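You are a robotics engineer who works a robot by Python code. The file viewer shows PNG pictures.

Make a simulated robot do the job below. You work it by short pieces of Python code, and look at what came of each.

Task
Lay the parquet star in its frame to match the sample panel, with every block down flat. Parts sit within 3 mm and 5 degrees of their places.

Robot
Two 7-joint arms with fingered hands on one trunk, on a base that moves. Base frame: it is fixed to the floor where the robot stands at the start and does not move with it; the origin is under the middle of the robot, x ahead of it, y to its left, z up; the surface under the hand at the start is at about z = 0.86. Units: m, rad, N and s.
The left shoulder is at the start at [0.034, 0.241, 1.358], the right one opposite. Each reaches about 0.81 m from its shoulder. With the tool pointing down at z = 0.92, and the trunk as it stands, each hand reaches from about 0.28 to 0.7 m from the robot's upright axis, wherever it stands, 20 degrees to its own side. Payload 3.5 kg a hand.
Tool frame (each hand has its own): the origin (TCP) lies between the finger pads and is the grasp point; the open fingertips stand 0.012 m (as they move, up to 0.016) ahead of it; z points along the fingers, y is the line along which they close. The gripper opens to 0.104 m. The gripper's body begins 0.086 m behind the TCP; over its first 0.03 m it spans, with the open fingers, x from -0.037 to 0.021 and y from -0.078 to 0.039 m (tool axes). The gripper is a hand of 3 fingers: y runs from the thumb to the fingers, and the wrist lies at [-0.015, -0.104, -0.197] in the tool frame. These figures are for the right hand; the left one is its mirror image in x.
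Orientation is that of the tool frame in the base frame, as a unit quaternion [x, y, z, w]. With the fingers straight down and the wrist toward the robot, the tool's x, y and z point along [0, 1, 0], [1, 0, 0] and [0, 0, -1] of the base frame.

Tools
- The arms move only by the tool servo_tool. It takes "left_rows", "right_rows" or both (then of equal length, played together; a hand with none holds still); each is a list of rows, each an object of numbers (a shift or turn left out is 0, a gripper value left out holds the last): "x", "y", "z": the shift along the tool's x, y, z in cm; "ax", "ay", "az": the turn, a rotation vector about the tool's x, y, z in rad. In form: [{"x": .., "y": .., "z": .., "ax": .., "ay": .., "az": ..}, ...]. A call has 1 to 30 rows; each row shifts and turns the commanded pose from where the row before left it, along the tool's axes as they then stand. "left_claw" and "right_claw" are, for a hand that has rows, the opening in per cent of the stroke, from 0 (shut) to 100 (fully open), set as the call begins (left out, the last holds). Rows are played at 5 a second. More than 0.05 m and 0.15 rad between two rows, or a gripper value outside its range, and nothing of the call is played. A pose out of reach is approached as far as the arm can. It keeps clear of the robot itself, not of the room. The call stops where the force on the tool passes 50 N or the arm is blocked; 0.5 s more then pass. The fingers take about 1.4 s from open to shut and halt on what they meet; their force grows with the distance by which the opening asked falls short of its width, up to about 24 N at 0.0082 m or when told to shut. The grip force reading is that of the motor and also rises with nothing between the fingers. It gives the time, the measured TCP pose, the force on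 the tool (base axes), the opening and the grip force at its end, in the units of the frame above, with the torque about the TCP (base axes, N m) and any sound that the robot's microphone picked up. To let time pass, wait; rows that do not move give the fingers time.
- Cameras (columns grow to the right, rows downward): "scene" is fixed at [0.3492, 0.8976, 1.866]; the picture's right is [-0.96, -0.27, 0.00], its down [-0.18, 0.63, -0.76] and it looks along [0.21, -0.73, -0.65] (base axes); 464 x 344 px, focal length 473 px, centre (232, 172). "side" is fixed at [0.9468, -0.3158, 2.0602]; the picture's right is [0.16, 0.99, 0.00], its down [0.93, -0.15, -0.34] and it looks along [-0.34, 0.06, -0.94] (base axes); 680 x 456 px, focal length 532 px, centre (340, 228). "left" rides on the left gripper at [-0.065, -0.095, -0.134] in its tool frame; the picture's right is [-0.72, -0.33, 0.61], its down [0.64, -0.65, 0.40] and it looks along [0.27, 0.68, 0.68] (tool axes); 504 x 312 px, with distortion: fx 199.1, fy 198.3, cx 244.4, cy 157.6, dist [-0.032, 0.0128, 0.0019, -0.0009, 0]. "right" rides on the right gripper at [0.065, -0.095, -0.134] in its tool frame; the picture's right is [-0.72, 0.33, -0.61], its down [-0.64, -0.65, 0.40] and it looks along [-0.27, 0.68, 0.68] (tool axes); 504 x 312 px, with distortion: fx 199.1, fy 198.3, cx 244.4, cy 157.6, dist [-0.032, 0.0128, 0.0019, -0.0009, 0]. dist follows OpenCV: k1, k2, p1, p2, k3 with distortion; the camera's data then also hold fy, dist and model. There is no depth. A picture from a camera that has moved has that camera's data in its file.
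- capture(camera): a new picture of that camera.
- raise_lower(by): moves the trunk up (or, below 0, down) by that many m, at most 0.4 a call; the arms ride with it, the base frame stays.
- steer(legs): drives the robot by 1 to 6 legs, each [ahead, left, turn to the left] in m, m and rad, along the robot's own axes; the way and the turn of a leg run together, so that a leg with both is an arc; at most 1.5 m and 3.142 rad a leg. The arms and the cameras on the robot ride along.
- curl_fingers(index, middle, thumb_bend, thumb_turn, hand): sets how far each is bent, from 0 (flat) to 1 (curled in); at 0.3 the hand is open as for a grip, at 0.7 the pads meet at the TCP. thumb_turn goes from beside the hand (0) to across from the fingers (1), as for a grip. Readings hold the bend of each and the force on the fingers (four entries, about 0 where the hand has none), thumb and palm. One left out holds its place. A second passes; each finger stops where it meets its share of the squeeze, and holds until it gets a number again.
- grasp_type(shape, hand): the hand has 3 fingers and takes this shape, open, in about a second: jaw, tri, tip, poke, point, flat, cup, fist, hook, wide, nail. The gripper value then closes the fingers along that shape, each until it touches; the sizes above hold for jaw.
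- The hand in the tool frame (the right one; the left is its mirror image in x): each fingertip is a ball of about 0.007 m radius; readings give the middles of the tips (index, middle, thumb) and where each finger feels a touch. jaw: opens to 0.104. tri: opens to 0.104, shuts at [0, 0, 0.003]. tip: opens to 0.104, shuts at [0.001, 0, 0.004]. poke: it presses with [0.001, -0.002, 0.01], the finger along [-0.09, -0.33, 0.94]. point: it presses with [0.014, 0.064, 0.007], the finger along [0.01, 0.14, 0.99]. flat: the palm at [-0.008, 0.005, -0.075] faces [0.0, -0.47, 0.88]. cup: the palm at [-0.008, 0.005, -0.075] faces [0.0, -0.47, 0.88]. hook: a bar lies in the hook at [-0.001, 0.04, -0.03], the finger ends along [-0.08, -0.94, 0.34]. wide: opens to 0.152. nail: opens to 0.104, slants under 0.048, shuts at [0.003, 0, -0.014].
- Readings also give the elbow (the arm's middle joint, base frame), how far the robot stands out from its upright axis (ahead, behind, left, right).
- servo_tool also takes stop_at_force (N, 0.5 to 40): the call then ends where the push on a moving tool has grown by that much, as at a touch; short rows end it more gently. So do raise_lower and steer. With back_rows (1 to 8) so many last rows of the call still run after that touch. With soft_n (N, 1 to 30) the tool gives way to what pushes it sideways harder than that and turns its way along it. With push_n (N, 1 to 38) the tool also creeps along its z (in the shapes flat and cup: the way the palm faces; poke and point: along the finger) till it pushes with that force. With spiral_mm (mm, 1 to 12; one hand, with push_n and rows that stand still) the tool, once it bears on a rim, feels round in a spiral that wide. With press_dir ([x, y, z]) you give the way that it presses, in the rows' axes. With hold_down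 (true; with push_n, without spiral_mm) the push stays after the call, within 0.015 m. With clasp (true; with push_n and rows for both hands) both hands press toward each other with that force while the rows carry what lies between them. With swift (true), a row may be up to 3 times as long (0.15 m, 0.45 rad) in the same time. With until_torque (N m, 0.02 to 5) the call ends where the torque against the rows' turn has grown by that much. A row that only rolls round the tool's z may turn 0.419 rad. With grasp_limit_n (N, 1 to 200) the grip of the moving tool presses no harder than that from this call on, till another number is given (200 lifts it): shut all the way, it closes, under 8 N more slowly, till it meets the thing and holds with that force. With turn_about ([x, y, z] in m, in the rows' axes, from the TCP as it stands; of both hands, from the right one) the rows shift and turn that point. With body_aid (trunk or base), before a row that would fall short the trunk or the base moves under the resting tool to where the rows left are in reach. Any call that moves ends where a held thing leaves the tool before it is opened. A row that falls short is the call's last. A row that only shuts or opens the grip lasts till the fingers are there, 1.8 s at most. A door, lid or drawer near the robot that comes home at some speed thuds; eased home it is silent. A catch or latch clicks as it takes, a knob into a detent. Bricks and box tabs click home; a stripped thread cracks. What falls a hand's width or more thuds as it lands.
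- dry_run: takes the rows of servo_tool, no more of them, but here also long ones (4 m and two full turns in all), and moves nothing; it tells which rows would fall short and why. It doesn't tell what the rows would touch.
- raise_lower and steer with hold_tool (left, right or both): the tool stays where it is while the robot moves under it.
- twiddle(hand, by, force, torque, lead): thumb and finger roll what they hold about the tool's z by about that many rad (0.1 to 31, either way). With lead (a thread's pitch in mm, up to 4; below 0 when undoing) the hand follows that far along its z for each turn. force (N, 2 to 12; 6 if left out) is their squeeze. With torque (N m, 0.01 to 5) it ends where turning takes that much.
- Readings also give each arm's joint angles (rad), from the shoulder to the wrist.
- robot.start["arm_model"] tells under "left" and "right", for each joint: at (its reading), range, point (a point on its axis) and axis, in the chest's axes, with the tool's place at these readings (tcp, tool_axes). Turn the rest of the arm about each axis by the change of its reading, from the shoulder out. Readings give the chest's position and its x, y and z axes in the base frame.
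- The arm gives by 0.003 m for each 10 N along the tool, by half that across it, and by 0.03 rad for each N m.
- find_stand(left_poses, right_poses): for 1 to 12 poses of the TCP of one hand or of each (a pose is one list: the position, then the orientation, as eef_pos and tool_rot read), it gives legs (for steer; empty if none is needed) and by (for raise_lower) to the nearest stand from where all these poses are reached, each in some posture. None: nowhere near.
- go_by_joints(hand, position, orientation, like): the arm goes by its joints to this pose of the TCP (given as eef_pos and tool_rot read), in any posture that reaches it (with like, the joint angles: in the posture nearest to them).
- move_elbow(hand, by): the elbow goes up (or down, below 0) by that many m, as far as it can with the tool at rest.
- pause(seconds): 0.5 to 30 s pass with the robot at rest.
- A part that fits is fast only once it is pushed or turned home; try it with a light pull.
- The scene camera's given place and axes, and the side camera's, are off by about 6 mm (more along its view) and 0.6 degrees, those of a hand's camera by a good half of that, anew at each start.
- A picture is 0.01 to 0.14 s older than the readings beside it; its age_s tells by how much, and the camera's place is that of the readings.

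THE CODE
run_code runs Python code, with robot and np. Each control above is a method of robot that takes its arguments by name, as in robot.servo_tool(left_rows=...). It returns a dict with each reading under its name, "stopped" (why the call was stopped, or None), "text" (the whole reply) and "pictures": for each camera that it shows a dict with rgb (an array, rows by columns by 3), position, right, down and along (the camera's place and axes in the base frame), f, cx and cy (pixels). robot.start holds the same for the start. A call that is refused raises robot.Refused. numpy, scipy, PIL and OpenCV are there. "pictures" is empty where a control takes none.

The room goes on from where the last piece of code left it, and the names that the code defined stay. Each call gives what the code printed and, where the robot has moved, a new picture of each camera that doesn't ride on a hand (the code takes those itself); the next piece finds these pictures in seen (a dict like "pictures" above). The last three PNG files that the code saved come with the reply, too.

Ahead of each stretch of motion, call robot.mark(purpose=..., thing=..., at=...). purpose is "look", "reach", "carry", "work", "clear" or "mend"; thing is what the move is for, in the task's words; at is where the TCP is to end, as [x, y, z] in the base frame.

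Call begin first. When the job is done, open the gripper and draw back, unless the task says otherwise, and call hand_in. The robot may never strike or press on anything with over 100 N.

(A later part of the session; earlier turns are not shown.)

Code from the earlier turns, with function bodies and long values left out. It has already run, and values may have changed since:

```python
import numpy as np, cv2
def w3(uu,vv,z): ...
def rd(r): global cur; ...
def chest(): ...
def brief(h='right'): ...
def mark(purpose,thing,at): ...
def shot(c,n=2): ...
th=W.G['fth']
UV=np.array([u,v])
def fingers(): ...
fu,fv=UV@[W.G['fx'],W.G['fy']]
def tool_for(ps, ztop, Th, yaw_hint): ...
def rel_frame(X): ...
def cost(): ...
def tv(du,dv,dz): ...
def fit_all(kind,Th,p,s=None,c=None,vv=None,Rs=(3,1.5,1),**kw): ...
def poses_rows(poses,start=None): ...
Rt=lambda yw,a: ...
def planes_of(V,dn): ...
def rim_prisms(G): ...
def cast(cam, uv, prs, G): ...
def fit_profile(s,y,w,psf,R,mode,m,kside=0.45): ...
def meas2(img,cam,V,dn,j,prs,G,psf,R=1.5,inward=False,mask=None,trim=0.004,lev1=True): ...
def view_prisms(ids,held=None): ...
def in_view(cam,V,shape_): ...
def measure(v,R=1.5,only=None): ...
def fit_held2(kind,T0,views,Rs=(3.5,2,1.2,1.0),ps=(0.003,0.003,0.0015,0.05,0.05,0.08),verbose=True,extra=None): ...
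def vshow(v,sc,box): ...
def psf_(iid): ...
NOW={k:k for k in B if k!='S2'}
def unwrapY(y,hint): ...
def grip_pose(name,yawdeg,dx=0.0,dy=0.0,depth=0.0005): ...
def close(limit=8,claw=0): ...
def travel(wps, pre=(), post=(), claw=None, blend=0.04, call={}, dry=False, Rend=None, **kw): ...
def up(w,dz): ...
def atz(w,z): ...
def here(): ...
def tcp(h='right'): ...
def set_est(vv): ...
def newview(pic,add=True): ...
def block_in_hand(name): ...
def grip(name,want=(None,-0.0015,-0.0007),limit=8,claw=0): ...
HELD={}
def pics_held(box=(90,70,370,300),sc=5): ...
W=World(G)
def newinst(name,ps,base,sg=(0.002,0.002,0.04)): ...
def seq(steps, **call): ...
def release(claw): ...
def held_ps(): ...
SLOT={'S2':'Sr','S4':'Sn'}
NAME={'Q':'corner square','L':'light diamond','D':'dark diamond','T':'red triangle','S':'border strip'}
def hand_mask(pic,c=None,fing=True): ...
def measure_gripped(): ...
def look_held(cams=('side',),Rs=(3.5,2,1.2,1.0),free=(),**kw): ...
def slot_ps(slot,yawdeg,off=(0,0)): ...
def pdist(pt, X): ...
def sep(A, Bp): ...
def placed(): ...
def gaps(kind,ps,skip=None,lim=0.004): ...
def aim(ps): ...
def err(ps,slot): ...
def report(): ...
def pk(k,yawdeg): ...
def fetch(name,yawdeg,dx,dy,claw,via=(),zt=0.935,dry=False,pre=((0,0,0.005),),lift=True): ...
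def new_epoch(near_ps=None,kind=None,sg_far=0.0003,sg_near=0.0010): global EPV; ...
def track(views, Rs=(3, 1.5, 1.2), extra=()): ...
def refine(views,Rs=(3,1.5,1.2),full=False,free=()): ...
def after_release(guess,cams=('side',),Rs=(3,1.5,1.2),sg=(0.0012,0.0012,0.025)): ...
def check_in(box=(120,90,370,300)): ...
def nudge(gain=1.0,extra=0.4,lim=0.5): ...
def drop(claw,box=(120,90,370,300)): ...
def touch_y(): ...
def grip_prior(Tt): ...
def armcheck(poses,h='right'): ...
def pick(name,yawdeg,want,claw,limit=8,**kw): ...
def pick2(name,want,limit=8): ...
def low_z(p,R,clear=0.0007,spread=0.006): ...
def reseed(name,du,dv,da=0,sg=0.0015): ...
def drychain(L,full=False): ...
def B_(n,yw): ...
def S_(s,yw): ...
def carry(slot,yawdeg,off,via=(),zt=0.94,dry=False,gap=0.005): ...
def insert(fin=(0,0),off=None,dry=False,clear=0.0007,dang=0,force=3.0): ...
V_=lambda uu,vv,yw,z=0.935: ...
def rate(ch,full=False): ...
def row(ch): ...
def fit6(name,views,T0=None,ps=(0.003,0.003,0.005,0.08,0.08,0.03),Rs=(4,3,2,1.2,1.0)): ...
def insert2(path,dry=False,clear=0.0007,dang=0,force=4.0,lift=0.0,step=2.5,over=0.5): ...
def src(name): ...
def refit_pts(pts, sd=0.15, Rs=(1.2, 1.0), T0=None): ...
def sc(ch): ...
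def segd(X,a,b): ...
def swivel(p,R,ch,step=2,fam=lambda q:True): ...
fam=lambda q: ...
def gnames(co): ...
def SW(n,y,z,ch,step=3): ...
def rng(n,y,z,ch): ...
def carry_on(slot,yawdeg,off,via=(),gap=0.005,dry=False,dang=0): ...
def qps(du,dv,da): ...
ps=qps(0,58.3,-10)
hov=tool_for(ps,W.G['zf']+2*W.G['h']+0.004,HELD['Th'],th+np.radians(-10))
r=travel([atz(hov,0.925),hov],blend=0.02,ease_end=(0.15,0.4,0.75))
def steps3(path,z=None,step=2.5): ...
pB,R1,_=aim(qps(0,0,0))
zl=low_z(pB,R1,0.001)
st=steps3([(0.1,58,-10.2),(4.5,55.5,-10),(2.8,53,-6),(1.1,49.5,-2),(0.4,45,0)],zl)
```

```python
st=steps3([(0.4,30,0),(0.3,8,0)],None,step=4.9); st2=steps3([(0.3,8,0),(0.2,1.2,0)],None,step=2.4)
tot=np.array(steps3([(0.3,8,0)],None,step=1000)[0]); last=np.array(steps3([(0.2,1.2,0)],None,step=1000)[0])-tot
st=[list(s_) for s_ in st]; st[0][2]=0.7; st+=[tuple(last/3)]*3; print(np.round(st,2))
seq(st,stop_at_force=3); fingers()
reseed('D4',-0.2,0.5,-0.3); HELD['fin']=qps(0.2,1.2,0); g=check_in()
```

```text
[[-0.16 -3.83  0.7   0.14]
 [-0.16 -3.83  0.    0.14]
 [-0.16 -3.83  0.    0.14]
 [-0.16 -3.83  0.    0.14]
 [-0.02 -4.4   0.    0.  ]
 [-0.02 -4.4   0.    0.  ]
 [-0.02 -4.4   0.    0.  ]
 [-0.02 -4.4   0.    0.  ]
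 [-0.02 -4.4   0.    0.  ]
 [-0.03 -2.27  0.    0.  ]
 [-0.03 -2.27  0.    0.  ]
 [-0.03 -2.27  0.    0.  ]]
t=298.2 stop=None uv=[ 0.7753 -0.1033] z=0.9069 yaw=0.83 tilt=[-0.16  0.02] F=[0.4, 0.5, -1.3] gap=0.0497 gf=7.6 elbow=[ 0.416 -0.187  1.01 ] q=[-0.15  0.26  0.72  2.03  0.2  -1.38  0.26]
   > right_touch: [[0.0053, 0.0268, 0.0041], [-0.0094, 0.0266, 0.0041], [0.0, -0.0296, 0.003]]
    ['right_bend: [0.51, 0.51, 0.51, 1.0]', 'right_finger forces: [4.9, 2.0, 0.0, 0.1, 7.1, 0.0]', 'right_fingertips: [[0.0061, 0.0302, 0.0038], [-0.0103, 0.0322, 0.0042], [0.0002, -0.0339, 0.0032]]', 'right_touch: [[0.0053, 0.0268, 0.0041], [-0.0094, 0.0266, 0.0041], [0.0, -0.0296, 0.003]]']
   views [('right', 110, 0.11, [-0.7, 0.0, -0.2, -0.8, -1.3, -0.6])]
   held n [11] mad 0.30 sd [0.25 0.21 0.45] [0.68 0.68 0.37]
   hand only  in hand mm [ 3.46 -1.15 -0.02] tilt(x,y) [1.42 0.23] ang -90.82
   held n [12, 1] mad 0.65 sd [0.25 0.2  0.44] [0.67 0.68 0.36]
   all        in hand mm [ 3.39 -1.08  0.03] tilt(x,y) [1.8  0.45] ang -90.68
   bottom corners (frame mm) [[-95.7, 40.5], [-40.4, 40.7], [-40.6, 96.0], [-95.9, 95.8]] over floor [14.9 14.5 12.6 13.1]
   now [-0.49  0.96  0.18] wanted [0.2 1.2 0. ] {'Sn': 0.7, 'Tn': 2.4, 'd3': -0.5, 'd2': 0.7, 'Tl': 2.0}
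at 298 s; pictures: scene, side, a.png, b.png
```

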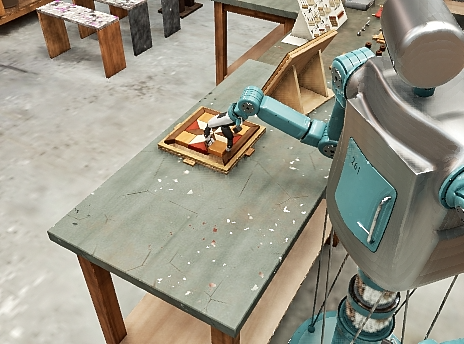

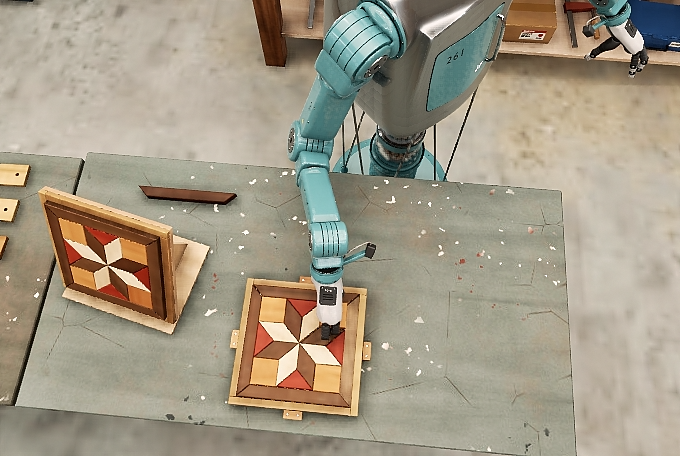

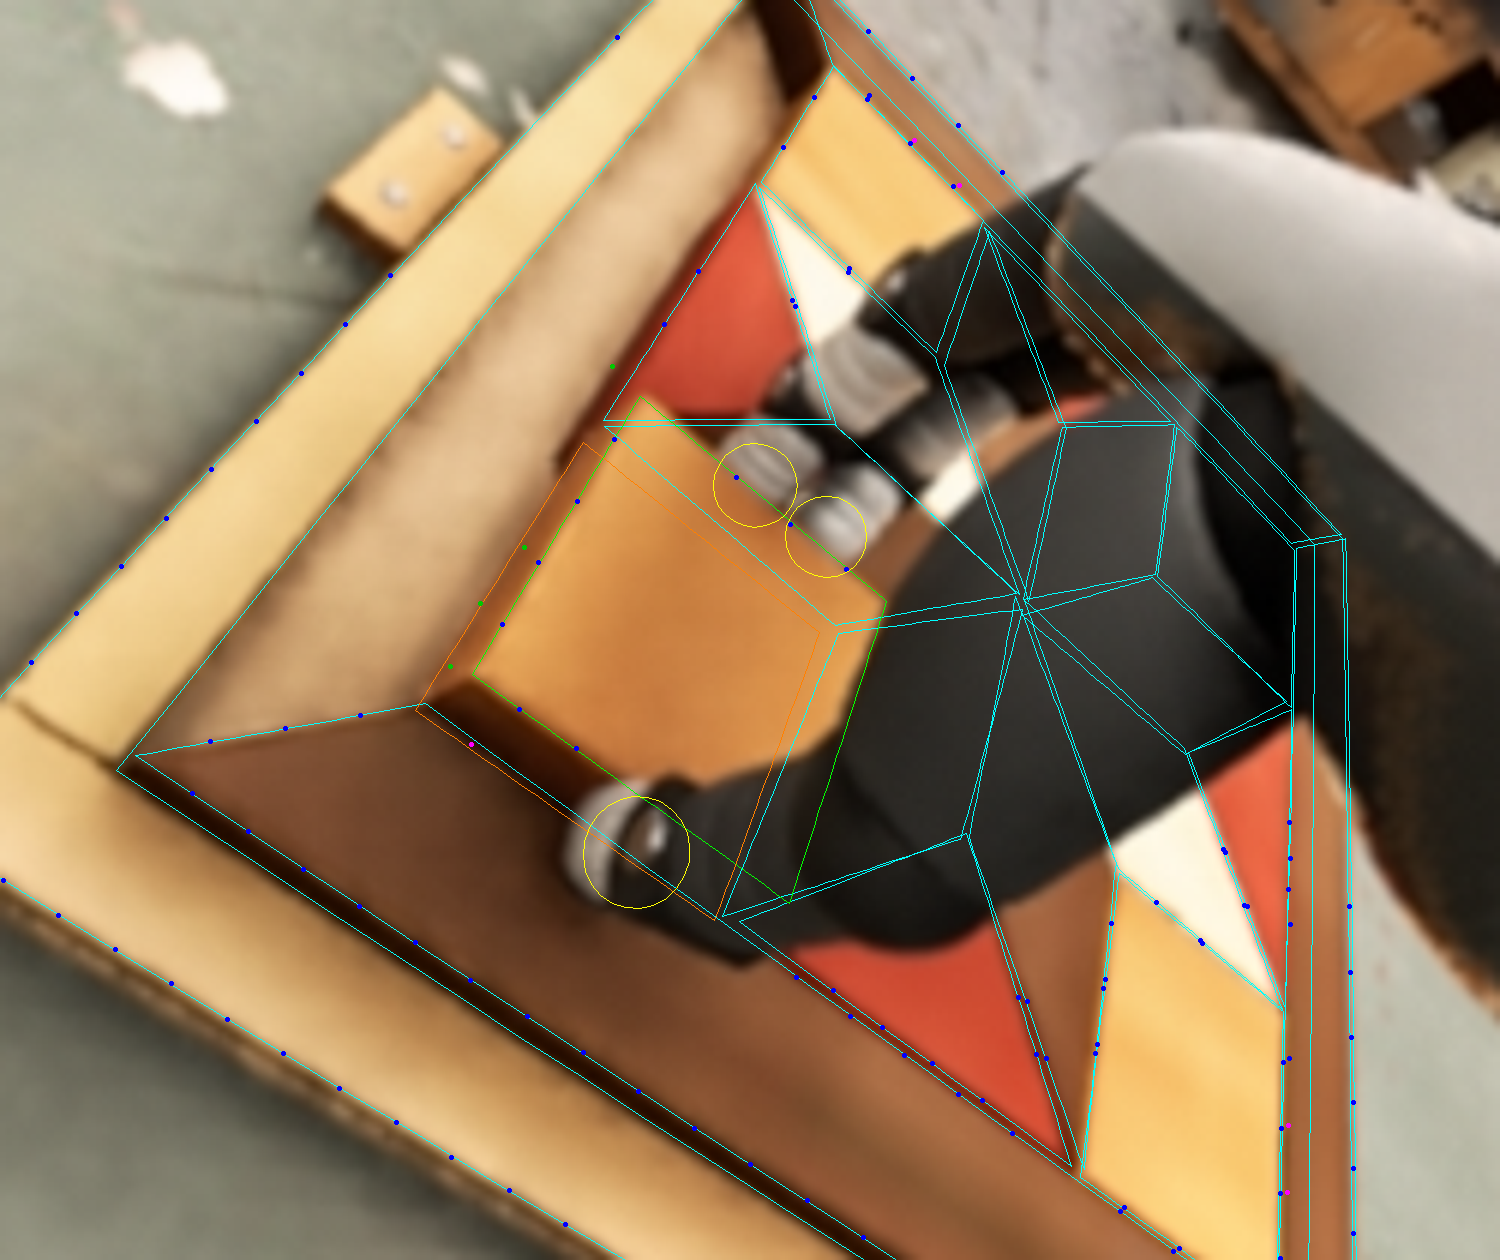

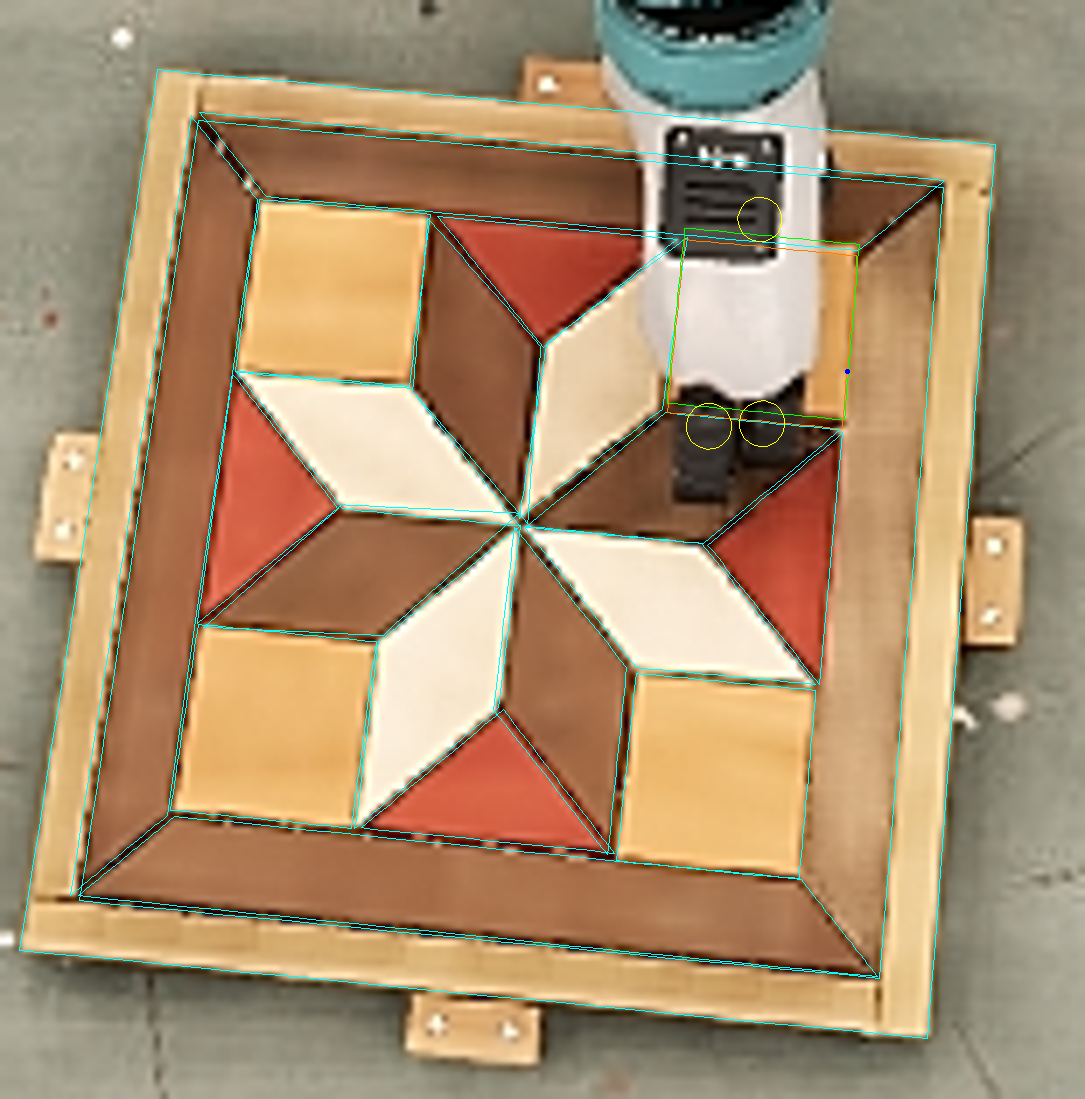

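```python
seq([(0.2,0,-1.3)],stop_at_force=3); k=drop(60)
```

```text
t=298.7 stop=None uv=[ 0.7765 -0.1034] z=0.9050 yaw=0.83 tilt=[-0.16  0.02] F=[-0.2, 0.6, -0.8] gap=0.0497 gf=8.3 elbow=[ 0.416 -0.187  1.01 ] q=[-0.15  0.26  0.72  2.02  0.2  -1.37  0.26]
   > right_touch: [[0.0061, 0.0274, 0.0045], [-0.01, 0.0275, 0.004], [0.0013, -0.0289, 0.0035]]
t=299.9 stop=None uv=[ 0.7762 -0.1033] z=0.9050 yaw=0.83 tilt=[-0.16  0.02] F=[0.2, 0.5, 0.4] gap=0.0627 gf=0.0 elbow=[ 0.416 -0.187  1.01 ] q=[-0.15  0.26  0.72  2.02  0.2  -1.37  0.26]
    ['right_bend: [0.46, 0.46, 0.46, 0.99]', 'right_finger forces: [0.0, 0.0, 0.1, 0.1, 0.0, 0.0]', 'right_fingertips: [[0.0058, 0.0385, 0.0041], [-0.0105, 0.0372, 0.0038], [-0.0004, -0.0385, 0.0034]]']
   views [('right', 122, 0.13, [-0.6, 0.2, 0.5, -0.3, -1.3, 0.0]), ('side', 161, 0.13, '')]
   laid Q4 [-0.56  1.44 -0.1 ] drop shift [-0.27  0.48 -0.28] sd [0.16 0.09 0.2 ]
   S2 Sr [-0.22 -1.29 -0.1 ] {'Sn': 2.7, 'Qnr': 0.4, 'd5': 1.2, 'Tr': 0.2, 'd6': 2.9, 'Qfr': 1.0, 'Sf': 1.8}
   S4 Sn [-0.79  0.98 -0.11] {'Sr': 2.7, 'Qnr': 0.8, 'd4': 2.3, 'Tn': 1.3, 'd3': 0.4, 'Qnl': 0.7}
   Q2 Qnr [-0.57 -1.16  0.3 ] {'Sr': 0.4, 'Sn': 0.8, 'd4': -0.7, 'd5': 0.4, 'Tr': 1.2, 'Tn': 2.5}
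   D2 d4 [-0.24 -0.57  2.41] {'Sn': 2.3, 'Qnr': -0.7, 'd5': 0.1, 'd6': -0.1, 'd7': 2.1, 'Tn': 0.3, 'd3': -3.1, 'd1': 1.4, 'd2': -0.1}
   L4 d5 [-0.5  -0.83 -0.1 ] {'Sr': 1.2, 'Qnr': 0.4, 'd4': 0.1, 'Tr': 0.9, 'd6': -3.8, 'd7': 0.1, 'd0': 0.6, 'd3': 1.6, 'd1': 0.9, 'd2': 2.5}
   T3 Tr [-0.77 -1.6   0.19] {'Sr': 0.2, 'Qnr': 1.2, 'd5': 0.9, 'd6': 0.1, 'Qfr': 0.7}
   D3 d6 [-2.52 -0.26  2.63] {'Sr': 2.9, 'd4': -0.1, 'd5': -3.8, 'Tr': 0.1, 'Qfr': -0.7, 'd7': 0.5, 'd0': 2.3, 'd3': -0.3}
   Q3 Qfr [-1.55 -0.98 -0.26] {'Sr': 1.0, 'Tr': 0.7, 'd6': -0.7, 'd7': 0.6, 'Tf': 2.8, 'Sf': 1.9}
   L3 d7 [-1.39 -0.78 -0.01] {'d4': 2.1, 'd5': 0.1, 'd6': 0.5, 'Qfr': 0.6, 'd0': -1.6, 'Tf': 1.3, 'Sf': 2.1, 'd3': 2.7, 'd1': 1.3, 'd2': 2.1}
   D1 d0 [-0.64 -2.61  0.29] {'d5': 0.6, 'd6': 2.3, 'd7': -1.6, 'Qfl': 2.5, 'Tf': -2.3, 'Sf': 1.7, 'd3': 2.9, 'd1': 2.0}
   Q1 Qfl [ 0.6  -0.38 -0.05] {'d0': 2.5, 'Tf': 0.5, 'Sf': 0.2, 'd1': 1.6, 'Tl': 2.2}
   T2 Tf [-1.61  0.43 -0.14] {'Qfr': 2.8, 'd7': 1.3, 'd0': -2.3, 'Qfl': 0.5, 'Sf': 2.3}
   S3 Sf [ 0.03  0.29 -0.25] {'Sr': 1.8, 'Qfr': 1.9, 'd7': 2.1, 'd0': 1.7, 'Qfl': 0.2, 'Tf': 2.3}
   T1 Tn [-0.02 -0.21 -0.29] {'Sn': 1.3, 'Qnr': 2.5, 'd4': 0.3, 'd3': -1.1, 'Qnl': 3.0}
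   L2 d3 [-2.06 -0.24 -2.49] {'Sn': 0.4, 'd4': -3.1, 'd5': 1.6, 'd6': -0.3, 'd7': 2.7, 'd0': 2.9, 'Tn': -1.1, 'd2': 2.7, 'Qnl': 0.3}
   L1 d1 [-0.49 -0.25  0.09] {'d4': 1.4, 'd5': 0.9, 'd7': 1.3, 'd0': 2.0, 'Qfl': 1.6, 'd2': -0.2, 'Tl': 1.0}
   D4 d2 [-0.02  1.09 -1.67] {'d4': -0.1, 'd5': 2.5, 'd7': 2.1, 'd3': 2.7, 'd1': -0.2, 'Tl': -0.6, 'Qnl': 0.9}
   T4 Tl [-0.22  1.06 -0.4 ] {'Qfl': 2.2, 'd1': 1.0, 'd2': -0.6, 'Qnl': 1.7}
   Q4 Qnl [-0.56  1.44 -0.1 ] {'Sn': 0.7, 'Tn': 3.0, 'd3': 0.3, 'd2': 0.9, 'Tl': 1.7}
at 300 s; pictures: scene, side, a.png, b.png
```

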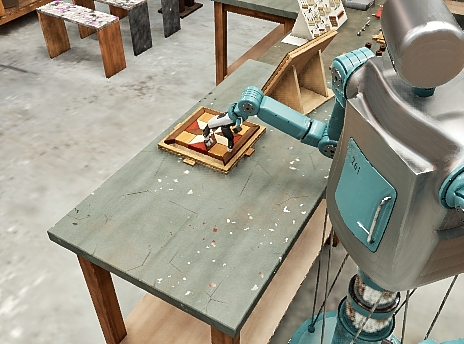

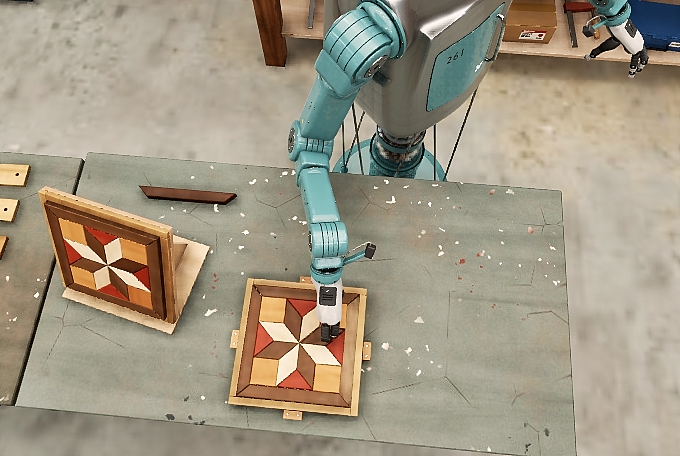

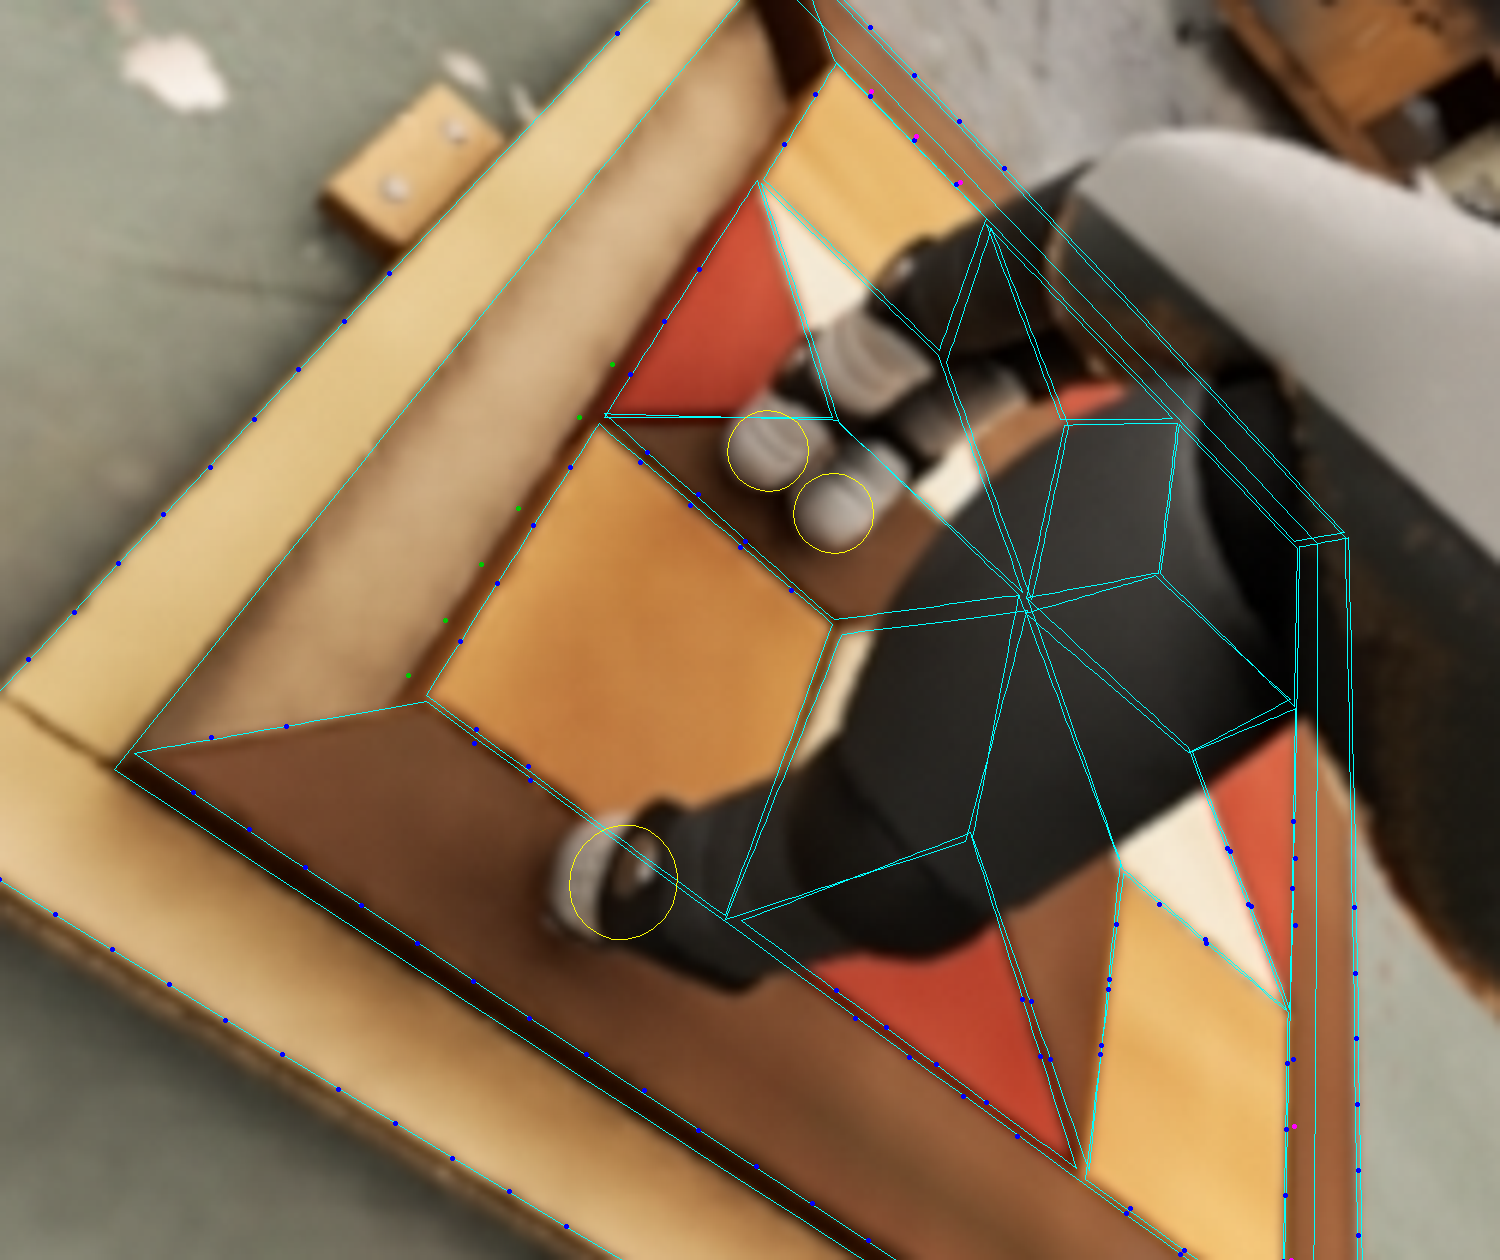

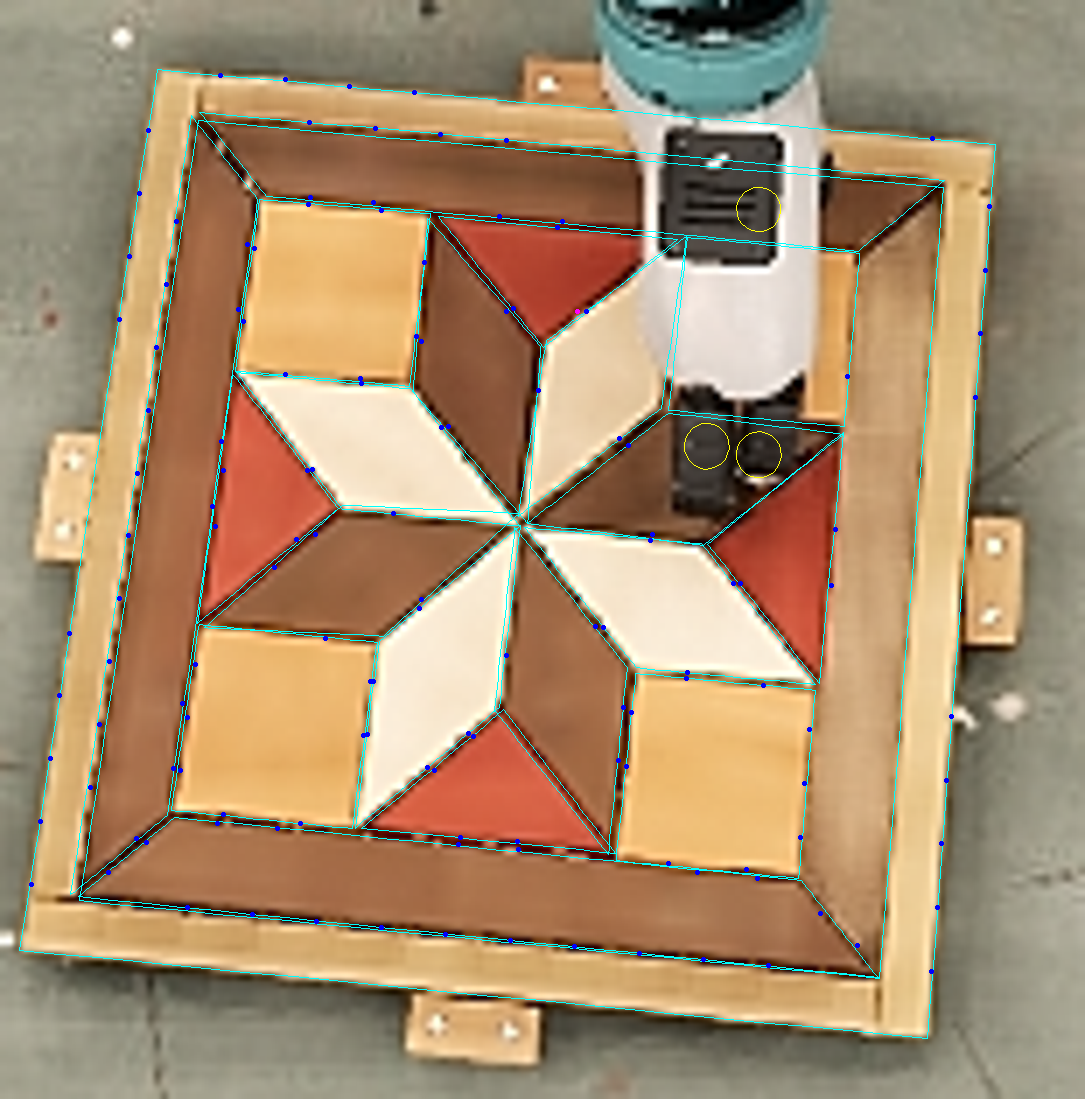

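```python
o=W.I[NOW['S1']]; print((UV@o['ps'][:2]).round(4),np.degrees(o['ps'][2]-th).round(2))
fetch('S1',0.1,0.002,0.001,42,dry=True,via=[V_(0.53,-0.33,0)])
fetch('S1',0.1,0.002,0.001,42,dry=True,via=[V_(0.51,-0.35,0,0.925)],zt=0.925)
SW('S1',0,0.88,chest(),3)
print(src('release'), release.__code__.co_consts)
```

```text
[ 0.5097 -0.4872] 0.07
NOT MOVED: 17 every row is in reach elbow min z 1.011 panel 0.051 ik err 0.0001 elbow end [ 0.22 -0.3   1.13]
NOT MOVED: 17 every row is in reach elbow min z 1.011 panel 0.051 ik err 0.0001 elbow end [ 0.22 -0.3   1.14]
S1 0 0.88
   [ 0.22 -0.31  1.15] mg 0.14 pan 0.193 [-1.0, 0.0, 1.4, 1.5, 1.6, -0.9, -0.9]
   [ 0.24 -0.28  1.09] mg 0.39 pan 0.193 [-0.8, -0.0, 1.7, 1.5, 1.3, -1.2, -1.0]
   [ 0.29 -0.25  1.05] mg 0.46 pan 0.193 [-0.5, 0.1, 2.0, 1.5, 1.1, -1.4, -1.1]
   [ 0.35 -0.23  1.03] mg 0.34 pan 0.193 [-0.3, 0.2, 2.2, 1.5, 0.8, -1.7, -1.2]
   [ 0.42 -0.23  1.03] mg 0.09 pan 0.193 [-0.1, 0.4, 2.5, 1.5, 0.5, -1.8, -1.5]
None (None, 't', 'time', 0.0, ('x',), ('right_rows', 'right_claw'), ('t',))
at 300 s; pictures: scene, side
```

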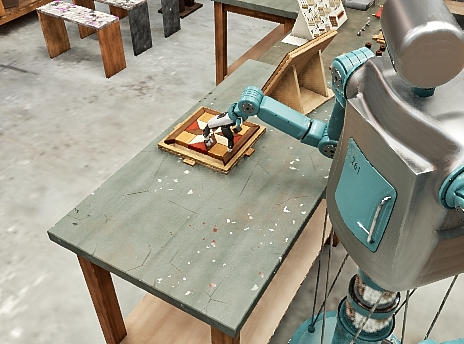

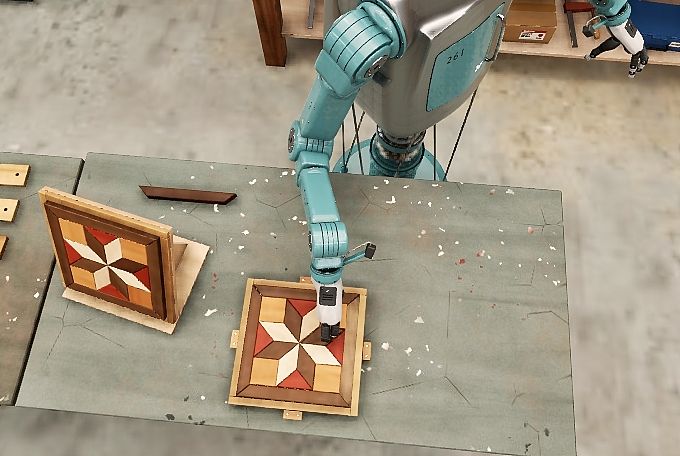

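```python
r=fetch('S1',0.1,0.002,0.001,42,via=[V_(0.515,-0.34,0,0.93)],zt=0.93)
vshow(HELD['views'][0],4,(40,40,400,312)).save('a.png')
```

```text
t=303.8 stop=None uv=[ 0.5126 -0.4881] z=0.8809 yaw=0.42 tilt=[-0.2 -0.3] F=[0.8, 0.2, 0.8] gap=0.0437 gf=0.0 elbow=[ 0.221 -0.298  1.134] q=[-0.95  0.    1.44  1.48  1.55 -0.98 -0.95]
   rows 17 miss mm [ 1.12 -3.22  0.63] yaw deg 0.35
   views [('right', 51, 0.06, [-0.2, 0.3, -0.3, 0.1, -0.1, 0.4]), ('side', 171, 0.15, '')]
    in hand mm [-0.1  -1.74  0.72] tilt(x,y) [-0.07  0.31] ang -0.33 z by readings 0.79
at 304 s; pictures: scene, side, a.png
```

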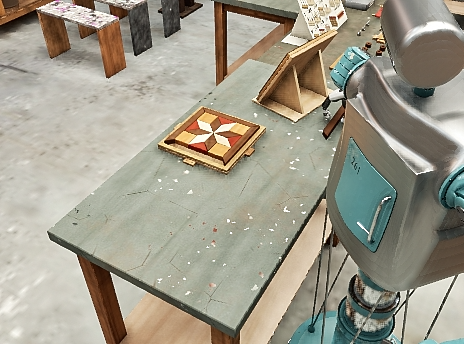

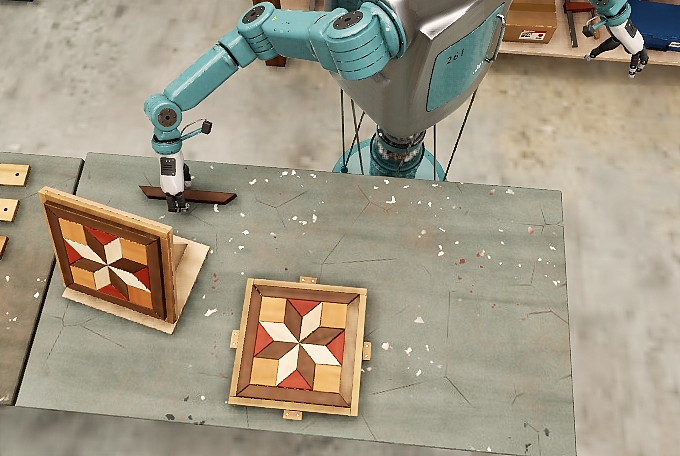

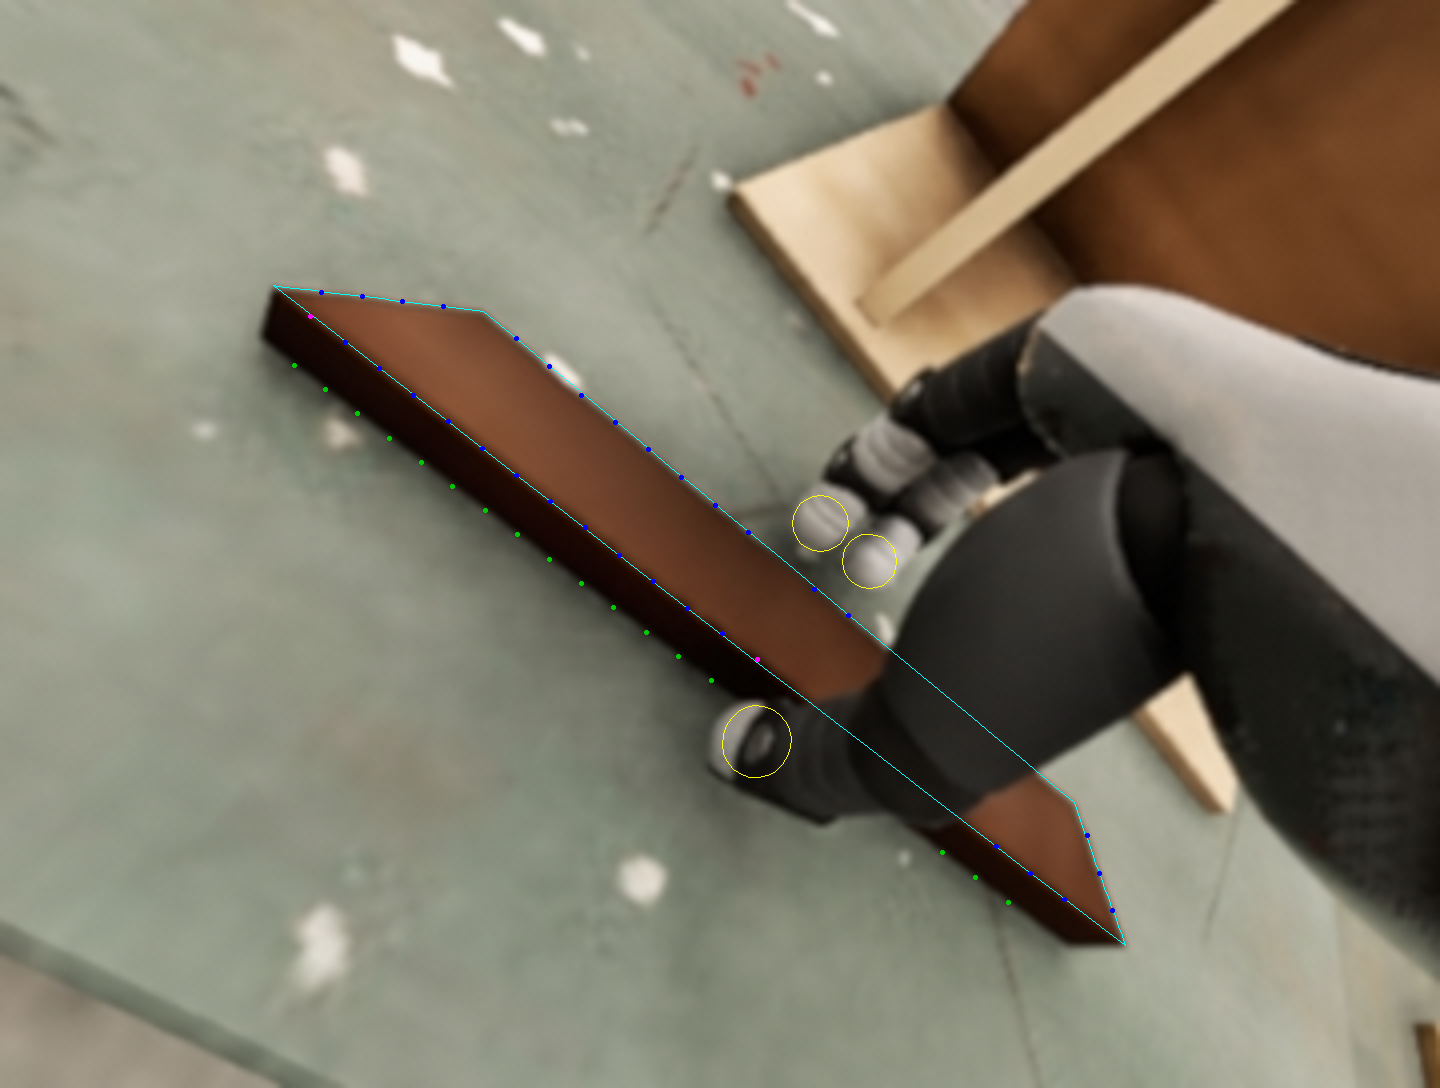

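```python
grip('S1',want=(None,-0.0013,0.0003),limit=8); measure_gripped(); vshow(HELD['views'][0],4,(40,40,400,312)).save('a.png')
new_epoch(W.I[NOW['Q4']]['ps'],'Q'); SIDE19=[newview(shot('side')) for _ in range(4)]; track(SIDE19); report(); vshow(SIDE19[0],7,(225,268,380,425)).save('b.png')
for o in [(0,3.5),(0,2),(0,1),(0,0.5),(0,0),(-0.3,0),(0.3,0)]:
    print(o,gaps('S',slot_ps('Sl',-90,o),lim=0.005))
```

```text
before in hand mm [-0.1  -1.74  0.72] tilt(x,y) [-0.07  0.31] ang -0.33 fix [ 0.  -0.4  0.4]
t=305.7 stop=None uv=[ 0.5115 -0.4864] z=0.8800 yaw=0.42 tilt=[-0.04 -0.32] F=[0.2, -0.8, -0.5] gap=0.0228 gf=7.9 elbow=[ 0.221 -0.298  1.134] q=[-0.95  0.    1.44  1.48  1.55 -0.98 -0.95]
   > right_touch: [[0.0055, 0.0127, 0.0045], [-0.0114, 0.0126, 0.0042], [0.0003, -0.0129, 0.0028]]
    ['right_bend: [0.62, 0.61, 0.61, 1.0]', 'right_finger forces: [5.1, 2.4, 0.1, 0.1, 7.5, 0.0]', 'right_fingertips: [[0.0062, 0.0179, 0.0035], [-0.0111, 0.0176, 0.0034], [0.0003, -0.018, 0.0031]]', 'right_touch: [[0.0055, 0.0127, 0.0045], [-0.0114, 0.0126, 0.0042], [0.0003, -0.0129, 0.0028]]']
   views [('right', 45, 0.17, [-0.4, 0.5, 0.1, 1.0, 0.6, 1.3]), ('side', 171, 0.14, '')]
   gripped in hand mm [ 0.12  0.53 -0.6 ] tilt(x,y) [0.04 0.38] ang -0.14
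   views [('side', 155, 0.15, ''), ('side', 155, 0.15, ''), ('side', 155, 0.15, ''), ('side', 155, 0.15, '')]
   S2 Sr [-0.43 -1.39 -0.08] {'Qnr': 0.7, 'd5': 1.4, 'Tr': 0.8, 'Qfr': 1.3, 'Sf': 2.2}
   S4 Sn [-1.44  1.01 -0.07] {'Qnr': 1.1, 'Tn': 0.9, 'd3': 1.8, 'Qnl': 1.1}
   Q2 Qnr [-0.76 -0.93  0.41] {'Sr': 0.7, 'Sn': 1.1, 'd4': -0.3, 'd5': 0.4, 'Tr': 1.1, 'Tn': 1.6}
   D2 d4 [-0.23  0.14  2.63] {'Qnr': -0.3, 'd5': 0.4, 'd6': 0.4, 'd7': 2.6, 'Tn': -0.0, 'd3': -4.5, 'd1': 1.7, 'd2': -1.7}
   L4 d5 [-0.63 -0.74 -0.07] {'Sr': 1.4, 'Qnr': 0.4, 'd4': 0.4, 'Tr': 0.7, 'd6': -3.8, 'd7': 0.2, 'd0': 0.7, 'd3': 0.6, 'd1': 0.8, 'd2': 2.3}
   T3 Tr [-0.86 -1.08  0.2 ] {'Sr': 0.8, 'Qnr': 1.1, 'd5': 0.7, 'd6': 0.0, 'Qfr': 0.6}
   D3 d6 [-2.32 -0.04  3.01] {'d4': 0.4, 'd5': -3.8, 'Tr': 0.0, 'Qfr': -1.2, 'd7': 0.2, 'd0': 2.5, 'd3': -0.8, 'd2': 2.9}
   Q3 Qfr [-1.5  -0.67 -0.26] {'Sr': 1.3, 'Tr': 0.6, 'd6': -1.2, 'd7': 0.4, 'Sf': 1.9}
   L3 d7 [-1.48 -0.7  -0.07] {'d4': 2.6, 'd5': 0.2, 'd6': 0.2, 'Qfr': 0.4, 'd0': -1.5, 'Tf': 1.6, 'Sf': 2.2, 'd3': 2.6, 'd1': 1.1, 'd2': 1.5}
   D1 d0 [-0.72 -2.41  0.26] {'d5': 0.7, 'd6': 2.5, 'd7': -1.5, 'Qfl': 1.9, 'Tf': -2.4, 'Sf': 1.8, 'd3': 2.2, 'd1': 1.8}
   Q1 Qfl [ 0.17 -0.92  0.14] {'d0': 1.9, 'Tf': -0.4, 'Sf': 0.5, 'd1': 1.2, 'Tl': 2.9}
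   T2 Tf [-1.69  0.86  0.11] {'d7': 1.6, 'd0': -2.4, 'Qfl': -0.4, 'Sf': 2.2}
   S3 Sf [ 0.05  0.5  -0.2 ] {'Sr': 2.2, 'Qfr': 1.9, 'd7': 2.2, 'd0': 1.8, 'Qfl': 0.5, 'Tf': 2.2}
   T1 Tn [-1.05 -1.02 -0.39] {'Sn': 0.9, 'Qnr': 1.6, 'd4': -0.0, 'd3': 0.5, 'Qnl': 2.3}
   L2 d3 [-1.39 -0.56 -2.68] {'Sn': 1.8, 'd4': -4.5, 'd5': 0.6, 'd6': -0.8, 'd7': 2.6, 'd0': 2.2, 'Tn': 0.5, 'd2': 1.8, 'Qnl': -1.0}
   L1 d1 [-0.47 -0.21  0.27] {'d4': 1.7, 'd5': 0.8, 'd7': 1.1, 'd0': 1.8, 'Qfl': 1.2, 'd2': -0.0, 'Tl': 1.4}
   D4 d2 [-0.35  0.51 -2.22] {'d4': -1.7, 'd5': 2.3, 'd6': 2.9, 'd7': 1.5, 'd3': 1.8, 'd1': -0.0, 'Tl': 0.3, 'Qnl': 0.4}
   T4 Tl [ 0.11  2.01 -0.2 ] {'Qfl': 2.9, 'd1': 1.4, 'd2': 0.3, 'Qnl': 2.9}
   Q4 Qnl [-0.67  0.19  0.34] {'Sn': 1.1, 'Tn': 2.3, 'd3': -1.0, 'd2': 0.4, 'Tl': 2.9}
(0, 3.5) {'Sn': 3.4, 'Qfl': 5.0, 'Sf': 3.1, 'd1': 4.4, 'd2': 3.1, 'Tl': 2.0, 'Qnl': 3.7}
(0, 2) {'Sn': 2.3, 'Qfl': 3.5, 'Sf': 2.0, 'd1': 2.9, 'd2': 1.6, 'Tl': 0.5, 'Qnl': 2.2}
(0, 1) {'Sn': 1.6, 'Qfl': 2.5, 'Sf': 1.3, 'd1': 1.9, 'd2': 0.6, 'Tl': -0.5, 'Qnl': 1.2}
(0, 0.5) {'Sn': 1.3, 'Qfl': 2.0, 'Sf': 1.0, 'd1': 1.4, 'd2': 0.1, 'Tl': -1.0, 'Qnl': 0.7}
(0, 0) {'Sn': 0.9, 'Qfl': 1.5, 'Sf': 0.6, 'd1': 0.9, 'd2': -0.4, 'Tl': -1.5, 'Qnl': 0.2}
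(-0.3, 0) {'Sn': 0.7, 'Qfl': 1.5, 'Sf': 0.8, 'd1': 0.9, 'd2': -0.4, 'Tl': -1.5, 'Qnl': 0.2}
(0.3, 0) {'Sn': 1.1, 'Qfl': 1.5, 'Sf': 0.4, 'd1': 0.9, 'd2': -0.4, 'Tl': -1.5, 'Qnl': 0.2}
at 306 s; pictures: scene, side, a.png, b.png
```

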